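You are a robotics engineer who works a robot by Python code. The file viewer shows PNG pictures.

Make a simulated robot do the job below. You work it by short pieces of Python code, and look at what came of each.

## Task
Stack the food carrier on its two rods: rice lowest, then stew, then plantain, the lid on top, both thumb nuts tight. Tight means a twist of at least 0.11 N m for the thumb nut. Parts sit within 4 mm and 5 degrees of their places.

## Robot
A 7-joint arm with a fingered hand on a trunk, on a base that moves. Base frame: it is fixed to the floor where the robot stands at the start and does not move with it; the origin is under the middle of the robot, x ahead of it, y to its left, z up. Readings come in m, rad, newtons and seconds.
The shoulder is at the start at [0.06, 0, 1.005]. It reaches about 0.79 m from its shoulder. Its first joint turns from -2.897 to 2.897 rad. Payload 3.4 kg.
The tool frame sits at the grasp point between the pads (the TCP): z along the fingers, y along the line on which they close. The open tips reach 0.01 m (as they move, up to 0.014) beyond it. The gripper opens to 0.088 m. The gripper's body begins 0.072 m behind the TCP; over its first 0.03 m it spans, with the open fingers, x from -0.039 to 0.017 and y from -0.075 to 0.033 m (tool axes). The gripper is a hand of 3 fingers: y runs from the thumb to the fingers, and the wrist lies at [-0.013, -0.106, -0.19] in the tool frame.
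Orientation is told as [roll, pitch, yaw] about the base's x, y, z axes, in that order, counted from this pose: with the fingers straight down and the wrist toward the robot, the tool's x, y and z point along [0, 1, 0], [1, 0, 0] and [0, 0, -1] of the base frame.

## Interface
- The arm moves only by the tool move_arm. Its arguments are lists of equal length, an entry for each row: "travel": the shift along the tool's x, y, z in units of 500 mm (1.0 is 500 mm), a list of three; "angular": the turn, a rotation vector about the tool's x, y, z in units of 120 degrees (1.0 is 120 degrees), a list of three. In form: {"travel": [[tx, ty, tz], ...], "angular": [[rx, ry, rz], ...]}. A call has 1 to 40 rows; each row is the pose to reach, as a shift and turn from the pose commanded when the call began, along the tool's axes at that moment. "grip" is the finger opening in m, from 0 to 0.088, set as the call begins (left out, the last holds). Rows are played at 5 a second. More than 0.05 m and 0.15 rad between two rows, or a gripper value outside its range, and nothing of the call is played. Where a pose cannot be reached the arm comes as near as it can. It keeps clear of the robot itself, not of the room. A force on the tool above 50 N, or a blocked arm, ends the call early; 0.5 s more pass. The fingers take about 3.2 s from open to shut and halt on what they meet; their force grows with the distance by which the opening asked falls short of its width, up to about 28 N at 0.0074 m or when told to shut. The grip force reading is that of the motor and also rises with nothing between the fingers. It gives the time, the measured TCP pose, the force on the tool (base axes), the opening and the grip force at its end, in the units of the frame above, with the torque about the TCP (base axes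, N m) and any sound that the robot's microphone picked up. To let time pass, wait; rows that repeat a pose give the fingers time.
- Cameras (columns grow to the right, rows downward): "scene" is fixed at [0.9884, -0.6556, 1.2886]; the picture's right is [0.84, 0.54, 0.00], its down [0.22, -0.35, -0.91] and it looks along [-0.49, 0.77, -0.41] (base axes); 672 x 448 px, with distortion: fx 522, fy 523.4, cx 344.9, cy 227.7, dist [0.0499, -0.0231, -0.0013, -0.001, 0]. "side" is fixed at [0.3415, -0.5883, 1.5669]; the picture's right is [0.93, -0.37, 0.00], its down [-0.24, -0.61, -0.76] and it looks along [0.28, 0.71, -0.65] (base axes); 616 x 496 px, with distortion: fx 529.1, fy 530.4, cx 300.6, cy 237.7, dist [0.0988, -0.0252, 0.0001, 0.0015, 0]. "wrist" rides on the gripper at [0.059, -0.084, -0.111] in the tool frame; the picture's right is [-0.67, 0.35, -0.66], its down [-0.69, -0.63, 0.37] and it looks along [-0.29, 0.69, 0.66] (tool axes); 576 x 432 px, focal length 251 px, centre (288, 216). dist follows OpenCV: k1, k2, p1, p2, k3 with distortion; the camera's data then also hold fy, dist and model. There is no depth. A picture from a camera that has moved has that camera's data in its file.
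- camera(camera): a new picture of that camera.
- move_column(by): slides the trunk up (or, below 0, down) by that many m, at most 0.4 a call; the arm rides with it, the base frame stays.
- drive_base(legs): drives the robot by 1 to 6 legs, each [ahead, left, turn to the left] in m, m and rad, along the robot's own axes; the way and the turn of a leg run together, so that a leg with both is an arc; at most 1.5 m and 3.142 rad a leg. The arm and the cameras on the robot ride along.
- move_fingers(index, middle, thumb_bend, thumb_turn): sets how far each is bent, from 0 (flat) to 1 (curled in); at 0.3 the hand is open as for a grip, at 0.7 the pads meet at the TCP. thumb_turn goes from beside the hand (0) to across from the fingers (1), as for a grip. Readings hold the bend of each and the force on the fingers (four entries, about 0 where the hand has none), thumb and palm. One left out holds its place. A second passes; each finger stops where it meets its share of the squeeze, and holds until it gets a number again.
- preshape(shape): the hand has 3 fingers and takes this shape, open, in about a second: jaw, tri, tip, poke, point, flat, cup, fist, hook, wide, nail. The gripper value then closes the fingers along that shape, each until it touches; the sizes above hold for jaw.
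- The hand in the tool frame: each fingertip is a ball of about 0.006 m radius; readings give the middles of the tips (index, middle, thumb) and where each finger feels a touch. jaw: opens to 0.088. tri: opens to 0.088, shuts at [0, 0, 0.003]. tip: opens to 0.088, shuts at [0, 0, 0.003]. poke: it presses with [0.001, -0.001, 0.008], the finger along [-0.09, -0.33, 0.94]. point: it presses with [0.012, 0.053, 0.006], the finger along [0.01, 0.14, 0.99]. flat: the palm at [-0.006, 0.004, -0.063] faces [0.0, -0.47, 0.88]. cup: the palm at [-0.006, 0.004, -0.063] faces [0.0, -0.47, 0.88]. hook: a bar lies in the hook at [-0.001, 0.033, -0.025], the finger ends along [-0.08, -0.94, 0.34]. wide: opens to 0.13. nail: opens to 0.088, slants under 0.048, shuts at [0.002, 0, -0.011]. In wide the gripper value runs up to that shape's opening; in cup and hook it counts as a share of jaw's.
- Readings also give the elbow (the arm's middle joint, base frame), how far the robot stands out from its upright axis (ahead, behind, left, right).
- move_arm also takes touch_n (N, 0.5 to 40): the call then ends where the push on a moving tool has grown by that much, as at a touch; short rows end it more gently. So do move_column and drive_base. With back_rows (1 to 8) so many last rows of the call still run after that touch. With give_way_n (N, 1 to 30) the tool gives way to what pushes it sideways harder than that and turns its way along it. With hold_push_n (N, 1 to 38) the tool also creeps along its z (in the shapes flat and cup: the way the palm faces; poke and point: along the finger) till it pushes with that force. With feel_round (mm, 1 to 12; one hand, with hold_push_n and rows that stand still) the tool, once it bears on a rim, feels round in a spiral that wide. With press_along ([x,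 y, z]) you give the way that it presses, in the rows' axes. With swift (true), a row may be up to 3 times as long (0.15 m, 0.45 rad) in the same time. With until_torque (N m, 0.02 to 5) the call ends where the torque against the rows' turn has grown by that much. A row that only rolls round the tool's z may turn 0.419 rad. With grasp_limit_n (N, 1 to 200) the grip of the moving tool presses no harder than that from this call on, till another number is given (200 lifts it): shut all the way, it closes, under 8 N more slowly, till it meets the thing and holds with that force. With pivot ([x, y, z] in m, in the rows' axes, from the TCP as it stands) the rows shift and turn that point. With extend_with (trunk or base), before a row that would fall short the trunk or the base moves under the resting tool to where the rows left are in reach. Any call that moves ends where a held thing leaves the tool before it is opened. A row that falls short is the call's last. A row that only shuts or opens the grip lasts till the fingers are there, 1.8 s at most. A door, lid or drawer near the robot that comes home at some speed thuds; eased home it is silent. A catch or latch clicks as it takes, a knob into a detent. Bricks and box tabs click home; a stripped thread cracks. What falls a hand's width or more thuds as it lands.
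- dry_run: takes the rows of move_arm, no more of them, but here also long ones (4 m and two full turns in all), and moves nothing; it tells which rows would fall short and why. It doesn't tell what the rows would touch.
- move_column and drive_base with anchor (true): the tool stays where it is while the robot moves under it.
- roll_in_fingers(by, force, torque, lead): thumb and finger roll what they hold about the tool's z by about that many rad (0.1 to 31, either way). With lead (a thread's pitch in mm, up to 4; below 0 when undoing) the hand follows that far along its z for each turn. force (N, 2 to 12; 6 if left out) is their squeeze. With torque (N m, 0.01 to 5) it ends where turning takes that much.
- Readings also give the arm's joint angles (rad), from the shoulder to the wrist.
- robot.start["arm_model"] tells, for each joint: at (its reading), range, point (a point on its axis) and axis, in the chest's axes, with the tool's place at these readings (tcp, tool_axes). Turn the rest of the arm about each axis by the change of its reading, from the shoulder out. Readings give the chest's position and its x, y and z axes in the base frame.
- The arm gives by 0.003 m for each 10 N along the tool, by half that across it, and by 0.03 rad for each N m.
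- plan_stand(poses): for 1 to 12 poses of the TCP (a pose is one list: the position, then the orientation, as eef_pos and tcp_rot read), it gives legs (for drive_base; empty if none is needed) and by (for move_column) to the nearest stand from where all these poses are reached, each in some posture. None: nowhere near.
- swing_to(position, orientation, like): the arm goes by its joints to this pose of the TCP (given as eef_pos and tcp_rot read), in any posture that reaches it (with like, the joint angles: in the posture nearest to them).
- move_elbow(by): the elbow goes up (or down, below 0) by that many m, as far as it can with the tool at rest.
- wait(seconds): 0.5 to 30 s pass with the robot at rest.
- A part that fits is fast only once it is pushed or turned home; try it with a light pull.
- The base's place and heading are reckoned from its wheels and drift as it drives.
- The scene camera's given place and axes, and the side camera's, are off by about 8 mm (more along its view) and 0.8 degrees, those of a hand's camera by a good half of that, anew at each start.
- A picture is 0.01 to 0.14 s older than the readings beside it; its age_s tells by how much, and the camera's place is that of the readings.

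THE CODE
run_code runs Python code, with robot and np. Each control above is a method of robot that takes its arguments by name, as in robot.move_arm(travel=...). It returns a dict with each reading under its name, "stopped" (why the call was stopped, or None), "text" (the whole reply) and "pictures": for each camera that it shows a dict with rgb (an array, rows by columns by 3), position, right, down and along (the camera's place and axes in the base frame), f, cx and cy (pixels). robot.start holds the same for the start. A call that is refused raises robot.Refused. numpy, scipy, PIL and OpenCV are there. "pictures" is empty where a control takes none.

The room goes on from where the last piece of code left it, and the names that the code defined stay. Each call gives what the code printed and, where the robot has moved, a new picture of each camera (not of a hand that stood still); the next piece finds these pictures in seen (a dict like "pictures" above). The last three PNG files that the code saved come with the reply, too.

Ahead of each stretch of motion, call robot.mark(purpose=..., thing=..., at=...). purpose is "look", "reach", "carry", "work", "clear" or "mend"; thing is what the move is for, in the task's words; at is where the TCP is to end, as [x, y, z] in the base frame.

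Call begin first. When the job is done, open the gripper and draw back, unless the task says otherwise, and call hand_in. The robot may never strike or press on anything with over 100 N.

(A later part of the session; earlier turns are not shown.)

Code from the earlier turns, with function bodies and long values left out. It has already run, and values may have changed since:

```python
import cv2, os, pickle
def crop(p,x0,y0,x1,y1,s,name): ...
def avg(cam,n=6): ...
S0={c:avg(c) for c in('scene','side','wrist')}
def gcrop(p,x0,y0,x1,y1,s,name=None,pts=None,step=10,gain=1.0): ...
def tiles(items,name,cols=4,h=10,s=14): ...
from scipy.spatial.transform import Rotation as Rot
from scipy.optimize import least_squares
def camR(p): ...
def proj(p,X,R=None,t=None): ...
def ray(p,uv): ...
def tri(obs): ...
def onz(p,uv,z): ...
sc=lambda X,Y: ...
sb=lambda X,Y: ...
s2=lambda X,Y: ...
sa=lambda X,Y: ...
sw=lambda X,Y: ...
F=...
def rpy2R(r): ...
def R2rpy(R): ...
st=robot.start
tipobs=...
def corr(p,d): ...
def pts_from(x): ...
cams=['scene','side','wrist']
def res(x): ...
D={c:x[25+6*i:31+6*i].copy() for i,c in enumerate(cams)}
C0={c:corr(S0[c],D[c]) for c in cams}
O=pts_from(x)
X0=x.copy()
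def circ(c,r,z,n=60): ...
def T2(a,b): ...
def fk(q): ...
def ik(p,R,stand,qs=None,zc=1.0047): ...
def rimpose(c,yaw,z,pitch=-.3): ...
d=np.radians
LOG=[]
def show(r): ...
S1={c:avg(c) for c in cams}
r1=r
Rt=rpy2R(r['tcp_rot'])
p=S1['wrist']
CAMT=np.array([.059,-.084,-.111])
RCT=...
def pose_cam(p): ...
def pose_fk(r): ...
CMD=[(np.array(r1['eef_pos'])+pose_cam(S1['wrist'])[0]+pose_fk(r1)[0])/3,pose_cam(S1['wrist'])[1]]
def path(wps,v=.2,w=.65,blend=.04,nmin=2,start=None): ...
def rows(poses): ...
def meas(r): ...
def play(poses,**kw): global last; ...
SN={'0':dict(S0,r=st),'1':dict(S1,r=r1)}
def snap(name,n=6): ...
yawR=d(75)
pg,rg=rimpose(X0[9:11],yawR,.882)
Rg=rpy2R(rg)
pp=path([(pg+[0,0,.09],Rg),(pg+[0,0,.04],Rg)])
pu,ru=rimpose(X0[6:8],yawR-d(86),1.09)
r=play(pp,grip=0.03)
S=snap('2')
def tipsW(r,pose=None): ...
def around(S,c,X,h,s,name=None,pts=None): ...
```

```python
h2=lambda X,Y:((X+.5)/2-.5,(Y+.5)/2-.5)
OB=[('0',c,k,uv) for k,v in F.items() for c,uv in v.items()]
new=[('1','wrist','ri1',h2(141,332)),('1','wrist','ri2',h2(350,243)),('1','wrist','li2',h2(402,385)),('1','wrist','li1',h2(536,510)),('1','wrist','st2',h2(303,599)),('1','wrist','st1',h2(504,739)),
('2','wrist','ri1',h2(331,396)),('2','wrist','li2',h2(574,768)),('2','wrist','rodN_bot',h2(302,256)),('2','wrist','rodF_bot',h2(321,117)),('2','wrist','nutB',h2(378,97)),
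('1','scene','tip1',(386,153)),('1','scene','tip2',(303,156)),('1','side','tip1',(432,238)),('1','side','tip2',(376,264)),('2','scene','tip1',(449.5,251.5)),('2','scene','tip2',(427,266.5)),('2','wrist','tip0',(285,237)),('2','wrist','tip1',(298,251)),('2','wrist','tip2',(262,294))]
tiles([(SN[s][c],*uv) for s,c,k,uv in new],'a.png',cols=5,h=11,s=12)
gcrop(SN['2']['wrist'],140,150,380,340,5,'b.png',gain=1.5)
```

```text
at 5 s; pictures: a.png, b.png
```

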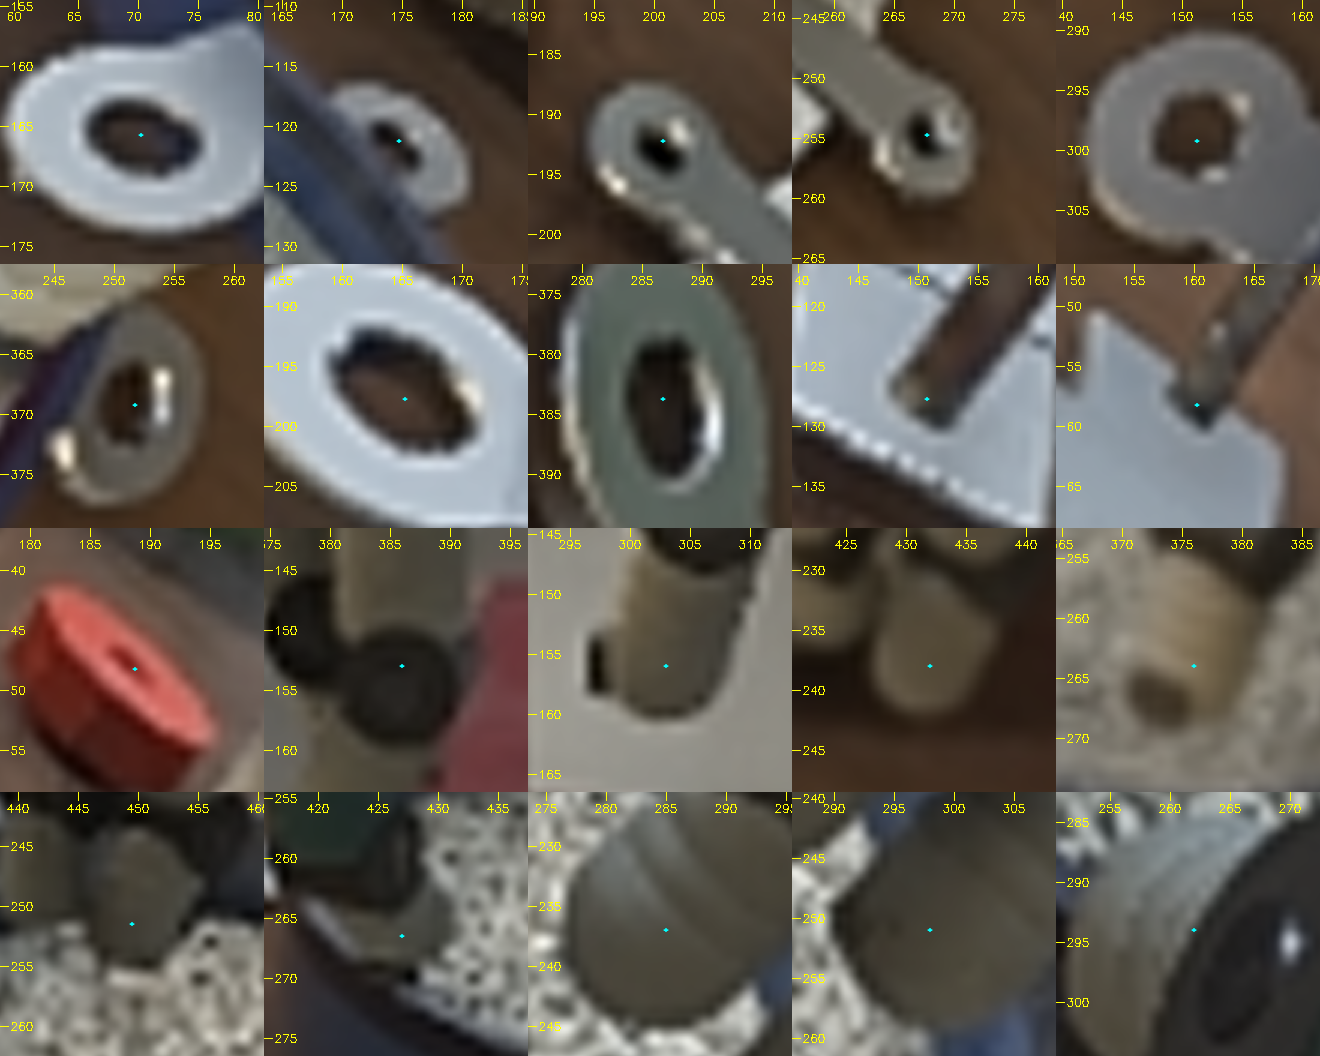

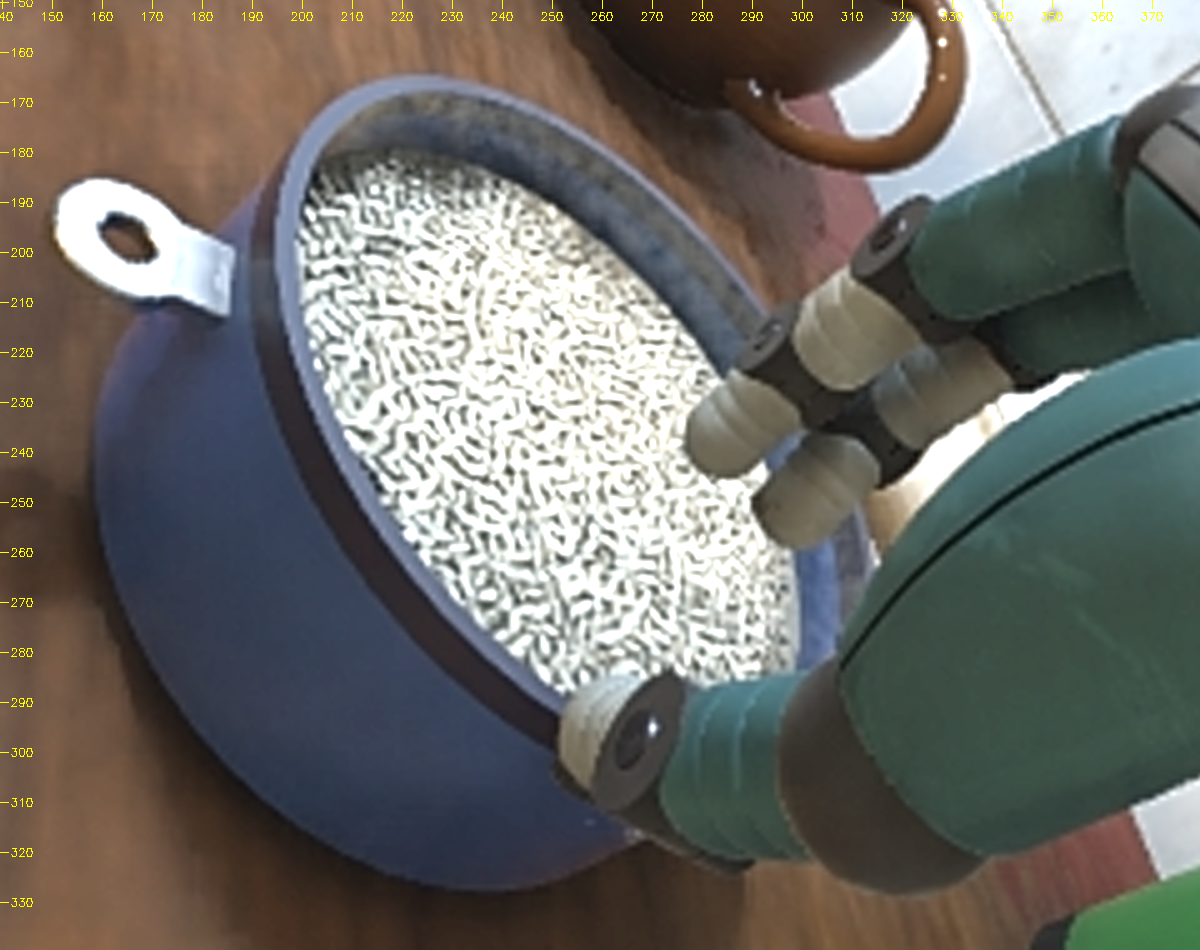

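```python
OB=[('0',c,k,uv,.25) for k,v in F.items() for c,uv in v.items()]
OB+=[('0',c,'tip%d'%i,uv,1.0) for c,i,uv in tipobs]
OB+=[('1','wrist','ri1',(70.7,165.7),.3),('1','wrist','ri2',(174.9,121.3),.3),('1','wrist','li2',(201.0,192.3),.3),('1','wrist','li1',(268.1,254.5),.3),('1','wrist','st2',(151.4,298.8),.3),('1','wrist','st1',(251.7,368.8),.3),
('2','wrist','ri1',(165.3,196.9),.4),('2','wrist','li2',(287.7,384.9),.4),('2','wrist','rodN_bot',(151.0,127.2),.5),('2','wrist','rodF_bot',(160.2,58.1),.5),('2','wrist','nutB',(188.4,47.8),.4),
('1','scene','tip1',(386,154),1),('1','scene','tip2',(303.2,155.8),.7),('1','side','tip1',(431.6,237.8),.7),('1','side','tip2',(375.3,264.5),.7),('2','scene','tip1',(449.5,251.5),.7),('2','scene','tip2',(427.2,266),1),('2','wrist','tip0',(285,236.8),.7),('2','wrist','tip1',(298.3,251),.7),('2','wrist','tip2',(262,294),1.5)]
def nominal(s):
    S=SN[s];r=S['r'];a,Rc=pose_cam(S['wrist']);b,Rf=pose_fk(r)
    p=(np.array(r['eef_pos'])+a+b)/3
    R=Rot.from_matrix([rpy2R(r['tcp_rot']),Rc,Rf]).mean().as_matrix()
    return p,R
for s in SN:
    S=SN[s];r=S['r'];print(s,r['eef_pos'],pose_cam(S['wrist'])[0],pose_fk(r)[0],r['tcp_rot'],R2rpy(pose_cam(S['wrist'])[1]),R2rpy(pose_fk(r)[1]))
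V=dict(L=[.1655],ze=[.877],zl=[.8457],zb=[.8407],zt=[1.0216],zn=[.849],rod=X0[6:9],ri=X0[9:12],st=X0[12:15],pl=X0[15:18],li=X0[18:21],nutA=X0[21:23],nutB=X0[23:25],scene=D['scene'],side=D['side'],wrist=D['wrist'])
V={k:np.array(v,float) for k,v in V.items()}
NOM={}
def tcp(s,V):
    if s not in NOM: NOM[s]=nominal(s)
    p,R=NOM[s];e=V.get('T'+s,np.zeros(6));return p+e[:3],Rot.from_rotvec(e[3:]).as_matrix()@R
def cam(s,c,V):
    if c!='wrist': return corr(SN[s][c],V[c])
    p,R=tcp(s,V);q=dict(SN[s][c]);q['position']=p+R@CAMT;q['right'],q['down'],q['along']=(R@RCT).T
    return corr(q,V[c])
def end(V,n,sg,z):
    c=V[n];return np.array([c[0]+sg*V['L'][0]/2*np.cos(c[2]),c[1]+sg*V['L'][0]/2*np.sin(c[2]),z])
def point(s,k,V):
    if callable(k): return k(s,V)
    if k.startswith('tip'):
        p,R=tcp(s,V);return p+R@np.array(SN[s]['r']['fingertips'][int(k[3])])
    if k.startswith('rod'): return end(V,'rod',-1 if k[3]=='N' else 1,V['zt' if k.endswith('top') else 'zb'][0])
    if k.startswith('nut'): return np.r_[V[k],V['zn']]
    if k in V: return V[k]
    return end(V,k[:2],-1 if k[2]=='1' else 1,V['zl' if k[:2]=='li' else 'ze'][0])
EXTRA=[]
def BA(verbose=True):
    global V,SD
    for s in {o[0] for o in OB}: V.setdefault('T'+s,np.zeros(6))
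    ks=list(V);ix=np.cumsum([0]+[len(V[k]) for k in ks]);un=lambda x:{k:x[ix[i]:ix[i+1]] for i,k in enumerate(ks)}
    def f(x):
        W=un(x);r=[];CC={}
        def getc(s,c):
            key=(s if c=='wrist' else '0',c)
            if key not in CC: q=cam(key[0],c,W);CC[key]=(q,camR(q))
            return CC[key]
        for s,c,k,uv,sg in OB:
            q,R=getc(s,c);r.append((proj(q,point(s,k,W),R)-uv)/sg)
        for c in cams:
            sc_=1 if c!='wrist' else .6;r.append(W[c]/np.array([.005,.005,.008,.009,.009,.009])/sc_)
        for k in ks:
            if k[0]=='T': r.append(W[k]/(np.array([.004,.004,.0007,.001,.001,.006]) if k=='T0' else np.array([.0006]*3+[.001]*3)))
        for e in EXTRA: r.append(np.atleast_1d(e(W,getc)))
        return np.concatenate(r)
    sol=least_squares(f,np.concatenate([V[k] for k in ks]),x_scale=.001)
    V=un(sol.x.copy());SD=un(np.sqrt(np.diag(np.linalg.pinv(sol.jac.T@sol.jac))))
    print('chi2',2*sol.cost,len(sol.fun))
    if verbose:
        for k in ks: print(k,V[k],(SD[k]*1000).round(1))
    for i,o in enumerate(OB):
        e=sol.fun[2*i:2*i+2]
        if abs(e).max()>2: print('  big',o[:3],(e*o[4]).round(2))
    for c in cams: D[c]=V[c]
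BA()
gcrop(SN['2']['wrist'],140,150,380,340,5,'b.png',gain=1.5,pts=proj(cam('2','wrist',V),np.vstack([circ(V['ri'],.066,V['ze'][0]+.012),circ(V['ri'],.0665,V['zb'][0]-.002),circ(point('2','ri1',V),.0045,V['ze'][0],12),circ(point('2','ri1',V),.0105,V['ze'][0],20)])))
```

```text
0 [0.4277, -0.2589, 1.1015] [ 0.4262 -0.2599  1.1018] [ 0.4285 -0.2592  1.1011] [0.0, 0.001, 0.001] [0.0002 0.0007 0.0012] [-0.0007 -0.0005 -0.0007]
1 [0.6641, -0.1428, 1.1011] [ 0.6653 -0.1442  1.1005] [ 0.6661 -0.1431  1.102 ] [0.001, 0.0, 0.316] [0.0008 0.0003 0.3158] [ 0.     -0.0011  0.316 ]
2 [0.7355, 0.0052, 0.9202] [0.7334 0.0044 0.9205] [0.7359 0.0044 0.9212] [0.002, -0.301, 1.31] [ 0.0035 -0.2997  1.3096] [ 0.0039 -0.3008  1.3083]
chi2 180.88224862190103 152
L [0.1661] [0.5]
ze [0.875] [0.8]
zl [0.8436] [1.]
zb [0.8387] [1.]
zt [1.02] [0.6]
zn [0.8463] [1.]
rod [0.6076 0.2472 1.8723] [0.9 1.3 3.2]
ri [0.7506 0.0711 0.2356] [0.7 0.8 3.6]
st [ 0.6892 -0.207   1.8963] [0.7 0.6 3.2]
pl [0.5173 0.5837 0.3258] [1.7 2.5 8. ]
li [ 0.8474 -0.1044  1.8891] [0.8 0.7 3.8]
nutA [0.4858 0.4328] [1.5 2.2]
nutB [0.5921 0.4298] [1.3 2.2]
scene [ 0.0017  0.0045  0.0019 -0.0009  0.0053  0.009 ] [1.8 0.9 2.3 1.  2.4 1.6]
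side [ 0.0035 -0.0015 -0.0055  0.006  -0.0035 -0.0094] [1.9 1.4 2.5 1.4 2.  2. ]
wrist [ 0.0005 -0.0018  0.0005 -0.007  -0.0056 -0.0055] [0.4 0.4 0.6 2.2 1.9 1.9]
T2 [ 0.0003 -0.     -0.0001  0.0005  0.      0.0004] [0.5 0.5 0.5 0.9 1.  0.9]
T0 [-0.0008  0.0001 -0.0002  0.0005 -0.001   0.002 ] [1.1 1.1 0.5 0.9 0.9 1.8]
T1 [-0.0003  0.      0.0003 -0.0013  0.001  -0.0004] [0.5 0.5 0.5 0.9 0.9 0.9]
  big ('1', 'scene', 'tip1') [-3.91  9.79]
  big ('2', 'wrist', 'tip1') [-0.18 -1.56]
  big ('2', 'wrist', 'tip2') [1.18 3.32]
at 5 s; pictures: b.png
```

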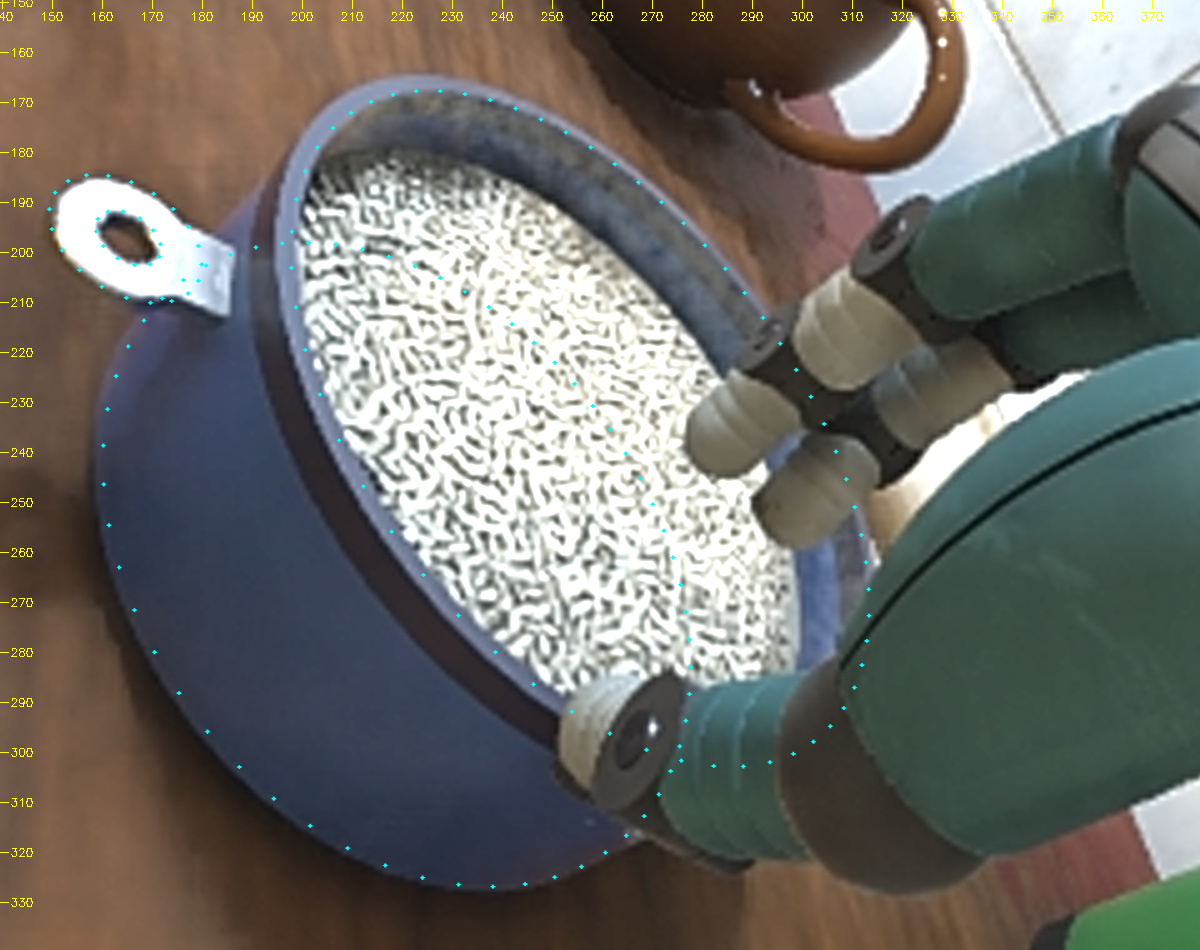

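```python
OB=[o for o in OB if o[:3] not in(('1','scene','tip1'),('2','wrist','tip2'))]
BA(False);print(V['ri'],V['ze'],V['wrist'])
pg,rg=rimpose(V['ri'],yawR,V['ze'][0]+.012-.009+.001);print(pg)
r=play(path([(pg,Rg)],v=.07))
r=play([(pg,Rg)]*2,grip=0.0);print(r['text'])
S=snap('3')
gcrop(S['wrist'],140,90,400,340,4,'a.png',gain=1.4,pts=proj(cam('3','wrist',V),np.vstack([circ(V['ri'],.066,V['ze'][0]+.012),circ(point('2','ri1',V),.004,V['ze'][0],12)])))
around(S,'scene',CMD[0],80,6,'b.png')
```

```text
chi2 45.99876979466985 148
[0.7505 0.0714 0.237 ] [0.8755] [ 0.0004 -0.0018  0.0003 -0.0052 -0.0049 -0.0062]
[0.7334 0.0076 0.8795]
stopped None; clock 6.3; eef_pos [0.7341, 0.0077, 0.8782]; tcp_rot [0.001, -0.302, 1.309]; ft_force [-0.6, -0.1, 0.7]; wrist_torque [0.02, -0.01, 0.02]; gripper_width 0.0283; gripper_force 0.1; bend [0.57, 0.57, 0.57, 1.0]; finger forces [0.0, 0.0, 0.0, 0.0, 0.0, 0.0]; joint angles [0.661, 0.792, 0.093, 1.34, 0.953, 1.241, -2.028]; chest position [0.1784, -0.0298, 1.0056]; {"joints allow a turn about the tool's z of": [1.396, -0.873]}
cmd [0.7334 0.0076 0.8795] [ 0.    -0.3    1.309] fk [0.7352 0.007  0.8792] 
stopped None; clock 8.0; eef_pos [0.7358, 0.0075, 0.8788]; tcp_rot [0.0, -0.302, 1.309]; ft_force [0.3, 0.3, 2.6]; wrist_torque [0.01, -0.04, 0.01]; gripper_width 0.0; gripper_force 27.9; bend [0.7, 0.7, 0.71, 1.0]; finger forces [18.4, 13.7, 0.0, 0.1, 26.2, 0.0]; joint angles [0.661, 0.791, 0.093, 1.339, 0.953, 1.243, -2.028]; chest position [0.1782, -0.0298, 1.0056]; {'mean force': [-0.05, 0.63, 1.8], 'touch': [[0.0051, 0.0006, 0.0029], [-0.0089, 0.0019, 0.005], [0.0012, -0.0024, 0.0025]], "joints allow a turn about the tool's z of": [1.396, -0.873]}
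cmd [0.7334 0.0076 0.8795] [ 0.    -0.3    1.309] fk [0.735  0.0071 0.8801] 
clock: 8.0
eef_pos: [0.7358, 0.0075, 0.8788]
tcp_rot: [0.0, -0.302, 1.309]
ft_force: [0.3, 0.3, 2.6]
mean force: [-0.05, 0.63, 1.8]
wrist_torque: [0.01, -0.04, 0.01]
gripper_width: 0.0
gripper_force: 27.9
shape: jaw
bend: [0.7, 0.7, 0.71, 1.0]
finger forces: [18.4, 13.7, 0.0, 0.1, 26.2, 0.0]
fingertips: [[0.0042, 0.0039, 0.004], [-0.0077, 0.0052, 0.003], [0.0002, -0.0051, 0.0022]]
touch: [[0.0051, 0.0006, 0.0029], [-0.0089, 0.0019, 0.005], [0.0012, -0.0024, 0.0025]]
joint angles: [0.661, 0.791, 0.093, 1.339, 0.953, 1.243, -2.028]
elbow: [0.4319, -0.0807, 1.1631]
joints allow a turn about the tool's z of: [1.396, -0.873]
trunk travel left (down, up): [-0.478, 0.112]
robot x, y, heading: [0.1783, -0.0308, 0.315]
stands out: [0.57, 0.271, 0.264, 0.332]
chest position: [0.1782, -0.0298, 1.0056]
chest axes: [[0.9507, 0.31, 0.0002], [-0.31, 0.9507, -0.0001], [-0.0002, 0.0, 1.0]]
at 8 s; pictures: scene, wrist, side, a.png, b.png
```

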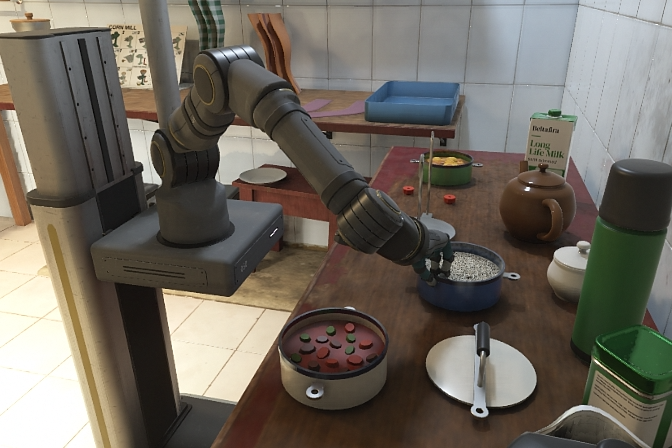

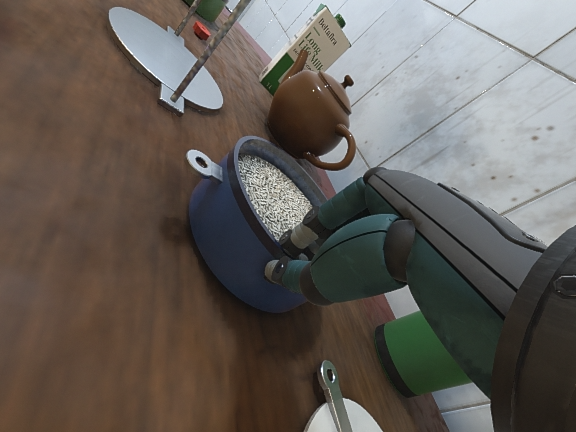

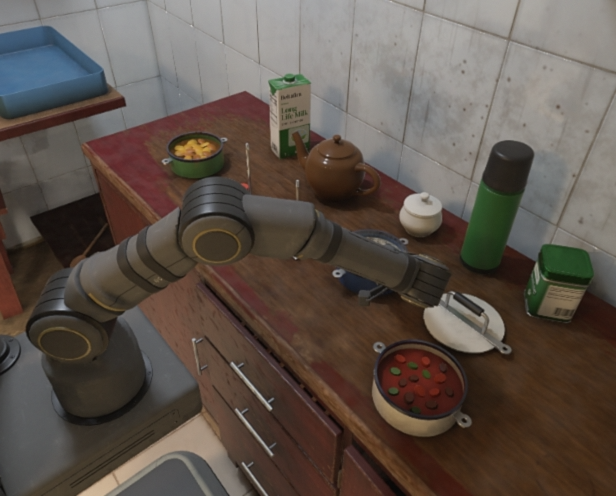

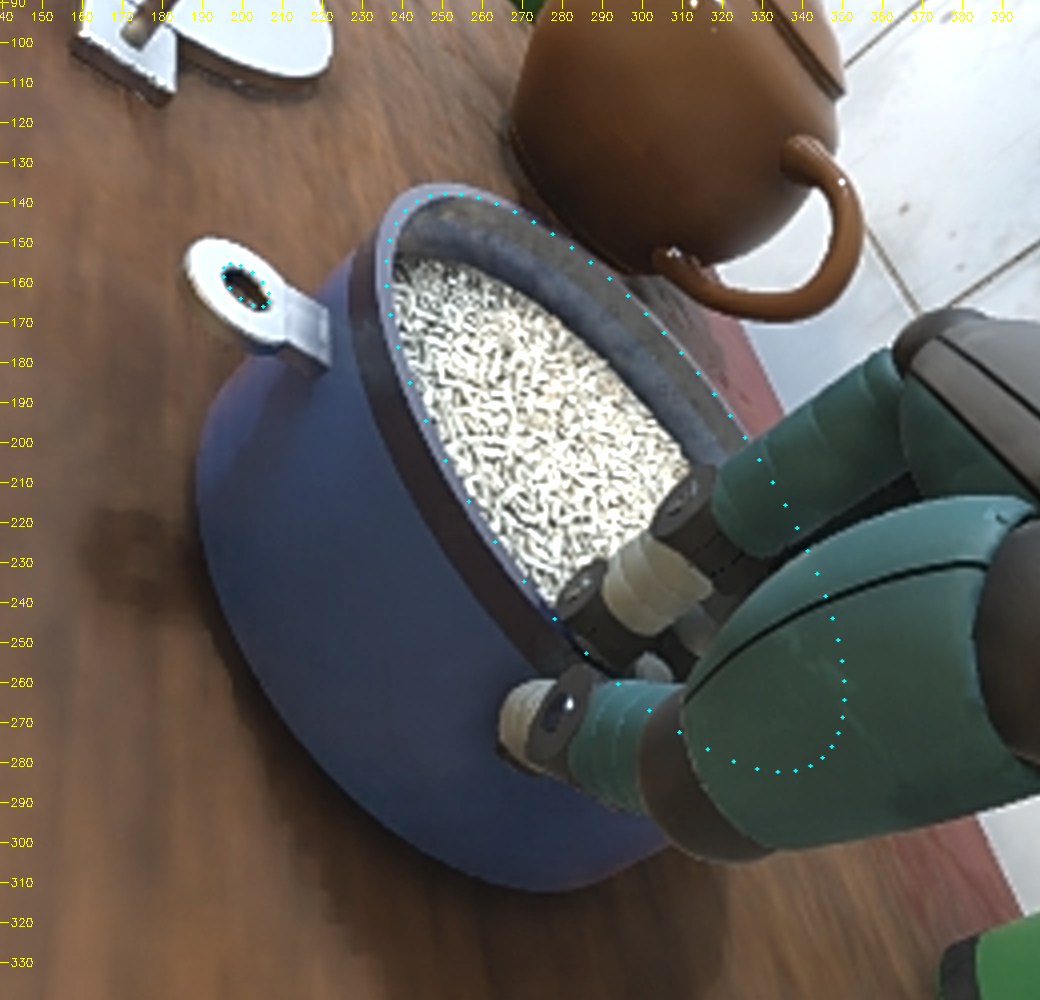

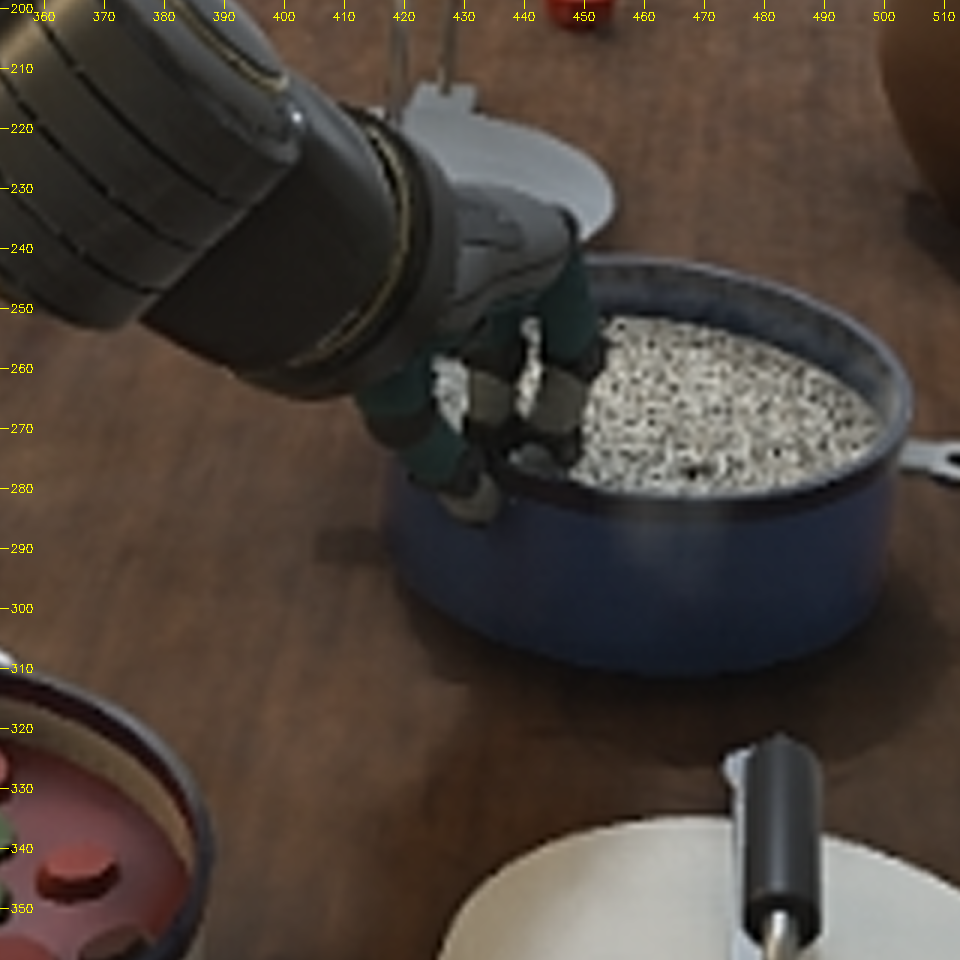

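```python
yawC=yawR+(V['rod'][2]-np.pi-V['ri'][2]);pc,rc=rimpose(V['rod'],yawC,.883);print(np.degrees(yawC),pc)
robot.mark(purpose='carry',thing='rice pot',at=pc.tolist())
r=play(path([(pg+[0,0,.03],Rg)],v=.06));print(r['fingertips'])
S=snap('4')
gcrop(S['wrist'],140,90,400,340,4,'a.png',gain=1.4,pts=proj(cam('3','wrist',V),np.vstack([circ(V['ri'],.066,V['ze'][0]+.012),circ(point('2','ri1',V),.004,V['ze'][0],12)])))
around(S,'scene',CMD[0]+[0.02,.05,0],80,6,'b.png',circ(V['ri'],.066,V['ze'][0]+.042))
```

```text
-11.222850153385544 [0.5425 0.2601 0.883 ]
stopped None; clock 9.7; eef_pos [0.7348, 0.0078, 0.9083]; tcp_rot [0.0, -0.295, 1.309]; ft_force [0.4, -0.7, -4.1]; wrist_torque [-0.23, 0.08, -0.02]; gripper_width 0.0; gripper_force 27.7; bend [0.7, 0.7, 0.71, 1.0]; finger forces [24.0, 9.3, 0.1, 0.0, 31.9, 0.0]; joint angles [0.656, 0.738, 0.091, 1.321, 0.935, 1.278, -1.963]; chest position [0.1787, -0.0297, 1.0056]; {'touch': [[0.0045, 0.0049, -0.0037], [-0.0094, 0.0025, 0.0023], [0.0008, -0.0015, 0.0027]], "joints allow a turn about the tool's z of": [1.396, -0.873]}
cmd [0.7334 0.0076 0.9095] [ 0.    -0.3    1.309] fk [0.7359 0.0076 0.9098] 
[[0.0053, 0.0038, 0.004], [-0.0079, 0.0052, 0.0044], [0.0002, -0.0051, 0.0022]]
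at 10 s; pictures: scene, wrist, side, a.png, b.png
```

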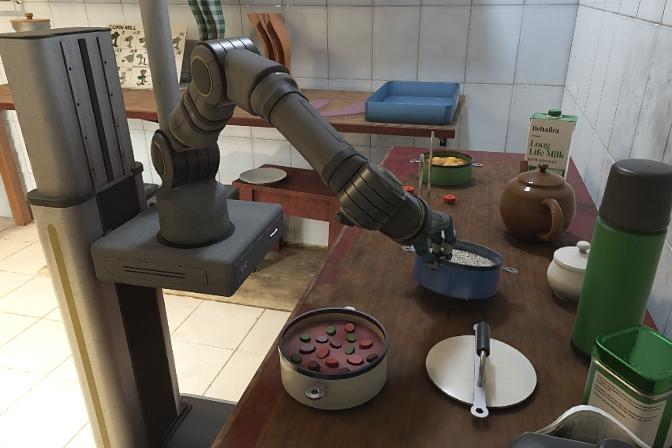

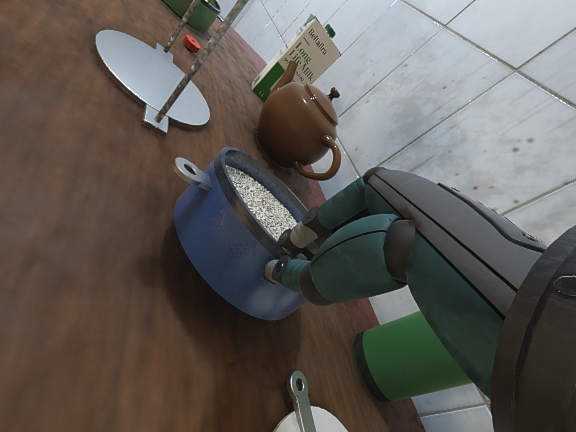

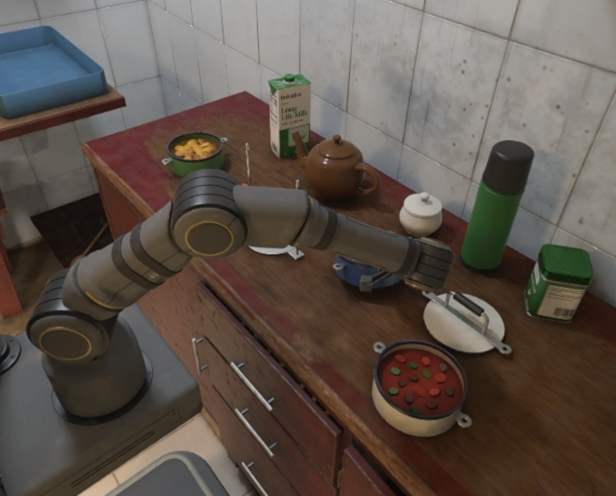

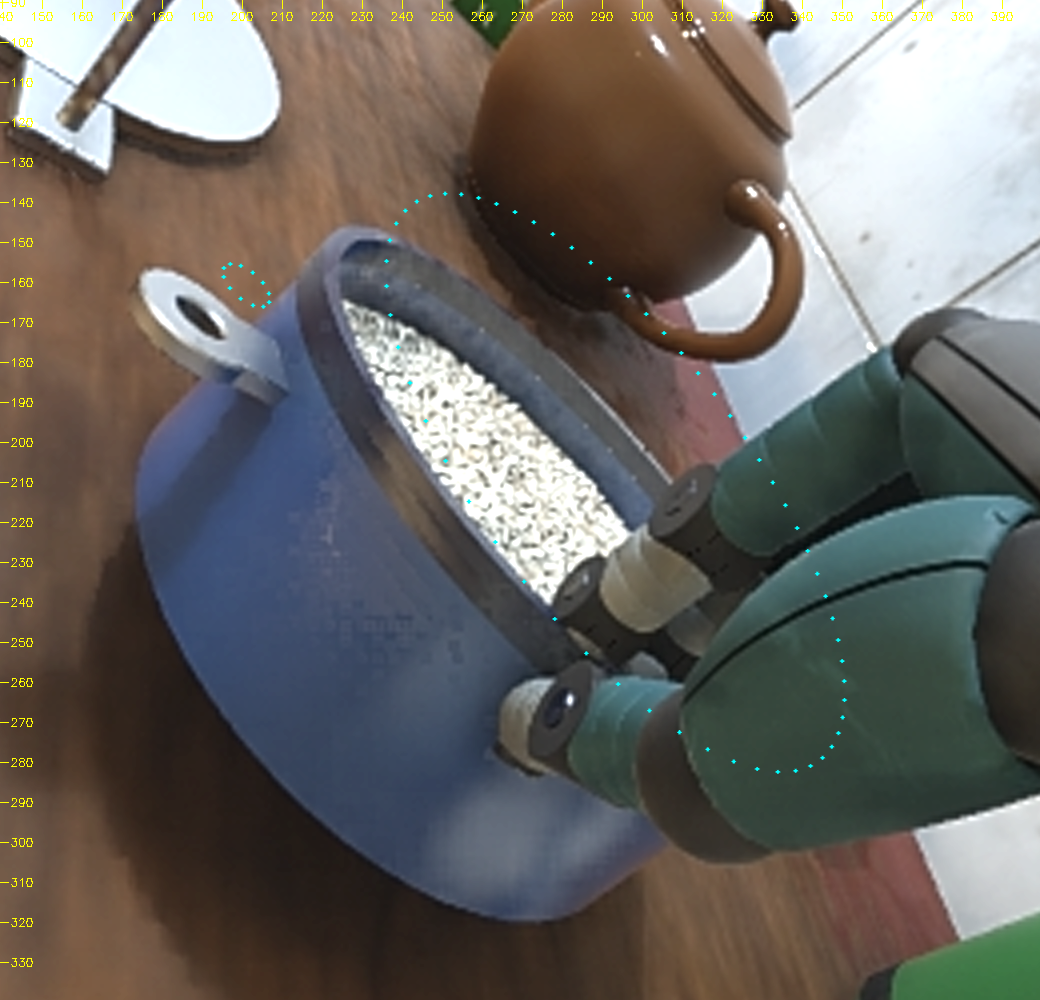

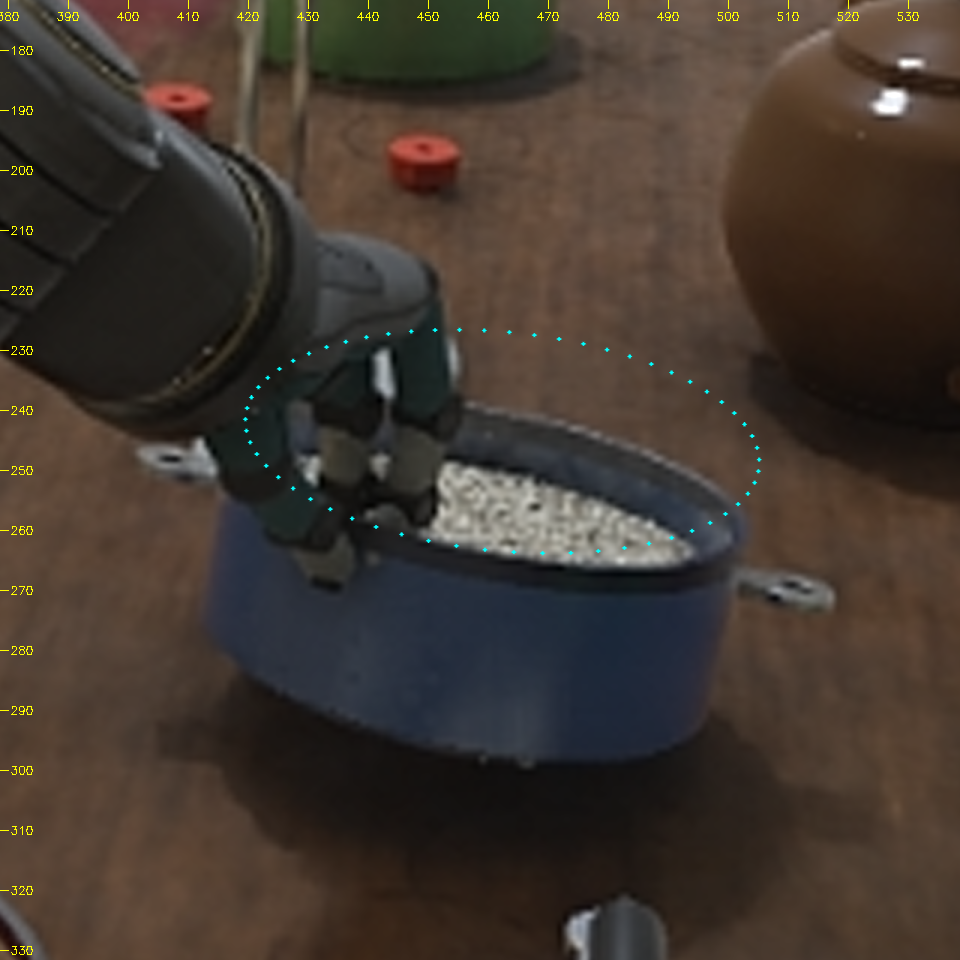

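```python
from scipy.ndimage import map_coordinates, gaussian_filter
# pot frame: origin at centre, on the eyelets' top face; x along eyelets
G=dict(ro=.0678,zr=.0125,zbead=.0065,rb=.0668,zbot=-.0385,rf=.064,zf=-.005,re=.010,rh=.004)
def potpts(G,L,food=True):
    out=[]
    def c(name,cx,r,z,n):
        a=np.linspace(0,2*np.pi,n,endpoint=False);P=np.stack([cx+r*np.cos(a),r*np.sin(a),np.full(n,z)],1);T=np.stack([-np.sin(a),np.cos(a),0*a],1);out.append((name,P,T))
    c('rim',0,G['ro'],G['zr'],90);c('bead',0,G['ro'],G['zbead'],90);c('bot',0,G['rb'],G['zbot'],90)
    if food:c('food',0,G['rf'],G['zf'],60)
    for sg in(-1,1): c('eo',sg*L/2,G['re'],0,24);c('eh',sg*L/2,G['rh'],0,16)
    return np.concatenate([[n]*len(P) for n,P,T in out]),np.vstack([P for n,P,T in out]),np.vstack([T for n,P,T in out])
def potvis(names,P,cpos,G):
    dv=cpos-P;dv/=np.linalg.norm(dv,axis=1)[:,None];vis=np.ones(len(P),bool)
    rad=P[:,:2]/np.linalg.norm(P[:,:2],axis=1)[:,None];fr=(rad*dv[:,:2]).sum(1)
    vis[(names=='bead')|(names=='bot')]=(fr>.15)[(names=='bead')|(names=='bot')]
    ts=np.linspace(.003,.2,200);Q=P[:,None]+dv[:,None]*ts[None,:,None];rr=np.linalg.norm(Q[...,:2],axis=2)
    inz=(Q[...,2]<G['zr']+.002)&(Q[...,2]>G['zbot'])
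    e=(names=='eo')|(names=='eh')
    vis[e]=~((rr<G['ro']+.001)&inz).any(1)[e]&(np.abs(P[:,0])>.0775)[e]
    f=names=='food';vis[f]=(~((rr>G['rf']+.0005)&inz).any(1)&(fr<-.1))[f]
    return vis
HANDPOLY=np.array([(372,163),(358,175),(298,212),(274,236),(276,254),(259,262),(260,286),(298,302),(312,310),(345,304),(405,295),(470,400),(490,432),(576,432),(576,220)],np.int32)
def edges(im,uv,nv,h):
    ts=np.arange(-h,h+.01,.1);Q=uv[:,None]+nv[:,None]*ts[None,:,None];tv=np.stack([-nv[:,1],nv[:,0]],1)
    prof=np.mean([[map_coordinates(im[...,k],[Q[...,1]+o*tv[:,1:2],Q[...,0]+o*tv[:,0:1]],order=3,mode='nearest',prefilter=False) for k in range(3)] for o in(-.7,0,.7)],0)
    g=np.linalg.norm(np.gradient(prof,.1,axis=2),axis=0);i=(g*np.exp(-(ts/h)**2*.5)).argmax(1)
    for _ in range(8):
        ar=np.arange(len(i));up=np.clip(i+1,0,len(ts)-1);dn=np.clip(i-1,0,len(ts)-1);i=np.where(g[ar,up]>g[ar,i],up,np.where(g[ar,dn]>g[ar,i],dn,i))
    ok=(i>0)&(i<len(ts)-1)&(g[np.arange(len(i)),i]>5)
    return uv+nv*ts[i][:,None],ok
def fitobj(views,p0,R0_,G,free=(),hs=(4,2.5,1.5,1.2),fixpose=False,model=None,visf=None,food=True,pre=None):
    """views: list of (camera dict, [mask polygons])"""
    model=model or (lambda G:potpts(G,V['L'][0],food));visf=visf or potvis
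    p=np.array(p0,float);R=R0_.copy();G=dict(G)
    for h in hs:
        names,P,T=model(G);M=[]
        for C,polys in views:
            vis=visf(names,P,R.T@(C['position']-p),G);uv=proj(C,p+P@R.T);tv=proj(C,p+(P+T*1e-4)@R.T)-uv;tv/=np.linalg.norm(tv,axis=1)[:,None];nv=np.stack([tv[:,1],-tv[:,0]],1)
            H,W=C['rgb'].shape[:2];vis&=(uv[:,0]>3)&(uv[:,1]>3)&(uv[:,0]<W-3)&(uv[:,1]<H-3)
            for pl in polys: vis&=np.array([cv2.pointPolygonTest(np.array(pl,np.int32),(float(a),float(b)),False)<0 for a,b in uv])
            idx=np.where(vis)[0];e,ok=edges(C['f32'],uv[idx],nv[idx],h if 'dist' not in C else max(h*.6,1.0));M.append((C,camR(C),idx[ok],e[ok],nv[idx][ok]))
        def f(x):
            g=dict(G);g.update({k:G[k]+x[6+i] for i,k in enumerate(free)});Pm=model(g)[1] if free else P
            Rn=Rot.from_rotvec(x[3:6]).as_matrix()@R;X=p+x[:3]+Pm@Rn.T
            return np.concatenate([((proj(C,X[i],Rc)-e)*n).sum(1) for C,Rc,i,e,n in M]+[x[:6]*(fixpose if fixpose is not False else 1e-3)])
        s=least_squares(f,np.zeros(6+len(free)),loss='cauchy',f_scale=max(.3,h/5),x_scale=.001)
        p=p+s.x[:3];R=Rot.from_rotvec(s.x[3:6]).as_matrix()@R;G.update({k:G[k]+s.x[6+i] for i,k in enumerate(free)})
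    sd=np.sqrt(np.diag(np.linalg.pinv(s.jac.T@s.jac)))*.35
    print('n',[len(m[2]) for m in M],'med',np.median(abs(s.fun)).round(2),'p',p,'rpy deg',Rot.from_matrix(R).as_euler('xyz',degrees=True).round(2),'sd',(sd*1e3).round(2))
    P=model(G)[1]
    return p,R,G,[proj(C,p+P[i]@R.T) for C,Rc,i,e,n in M]
Rz=lambda a:Rot.from_euler('z',a).as_matrix()
pr=np.r_[V['ri'][:2],V['ze']]
a,b,G2,ov=fitobj([(cam('2','wrist',V),[HANDPOLY,[(245,280),(300,275),(300,330),(245,330)],[(272,220),(320,220),(320,265),(272,265)]]),(cam('1','wrist',V),[]),(cam('0','scene',V),[]),(cam('0','side',V),[])],pr,Rz(V['ri'][2]),G,free=('ro','zr','zbead','rb','zbot','zf','re','rh'),hs=(2,1.5,1.2))
print({k:round(v,4) for k,v in G2.items()})
gcrop(SN['2']['wrist'],140,150,380,340,5,'a.png',gain=1.5,pts=ov[0])
ax=np.array([-np.sin(yawR),np.cos(yawR),0]);Rt=Rot.from_rotvec(ax*d(11)).as_matrix()
p4=pg+[0,0,.03]+Rt@(pr-pg)
a,b,_,ov=fitobj([(cam('4','wrist',V),[HANDPOLY]),(cam('4','scene',V),[[(380,200),(457,200),(457,245),(452,262),(440,272),(425,272),(410,245),(380,243)]])],p4,Rt@Rz(V['ri'][2]),G2,hs=(5,4,2.5,1.5,1.2))
gcrop(SN['4']['wrist'],140,120,400,340,4,'b.png',gain=1.4,pts=ov[0]);gcrop(SN['4']['scene'],390,220,530,320,7,'c.png',gain=1.4,pts=ov[1])
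```

```text
n [147, 219, 253, 213] med 0.19 p [0.7502 0.0715 0.875 ] rpy deg [-0.72  0.26 13.8 ] sd [0.06 0.09 0.1  1.87 1.02 1.39 0.07 0.14 0.15 0.22 0.29 0.16 0.08 0.09]
{'ro': np.float64(0.0688), 'zr': np.float64(0.0124), 'zbead': np.float64(0.0057), 'rb': np.float64(0.0672), 'zbot': np.float64(-0.039), 'rf': 0.064, 'zf': np.float64(-0.0028), 're': np.float64(0.0098), 'rh': np.float64(0.0039)}
n [124, 162] med 0.29 p [0.7475 0.0714 0.891 ] rpy deg [-11.2    4.69  12.66] sd [0.08 0.13 0.1  1.32 2.01 3.62]
at 10 s; pictures: a.png, b.png, c.png
```

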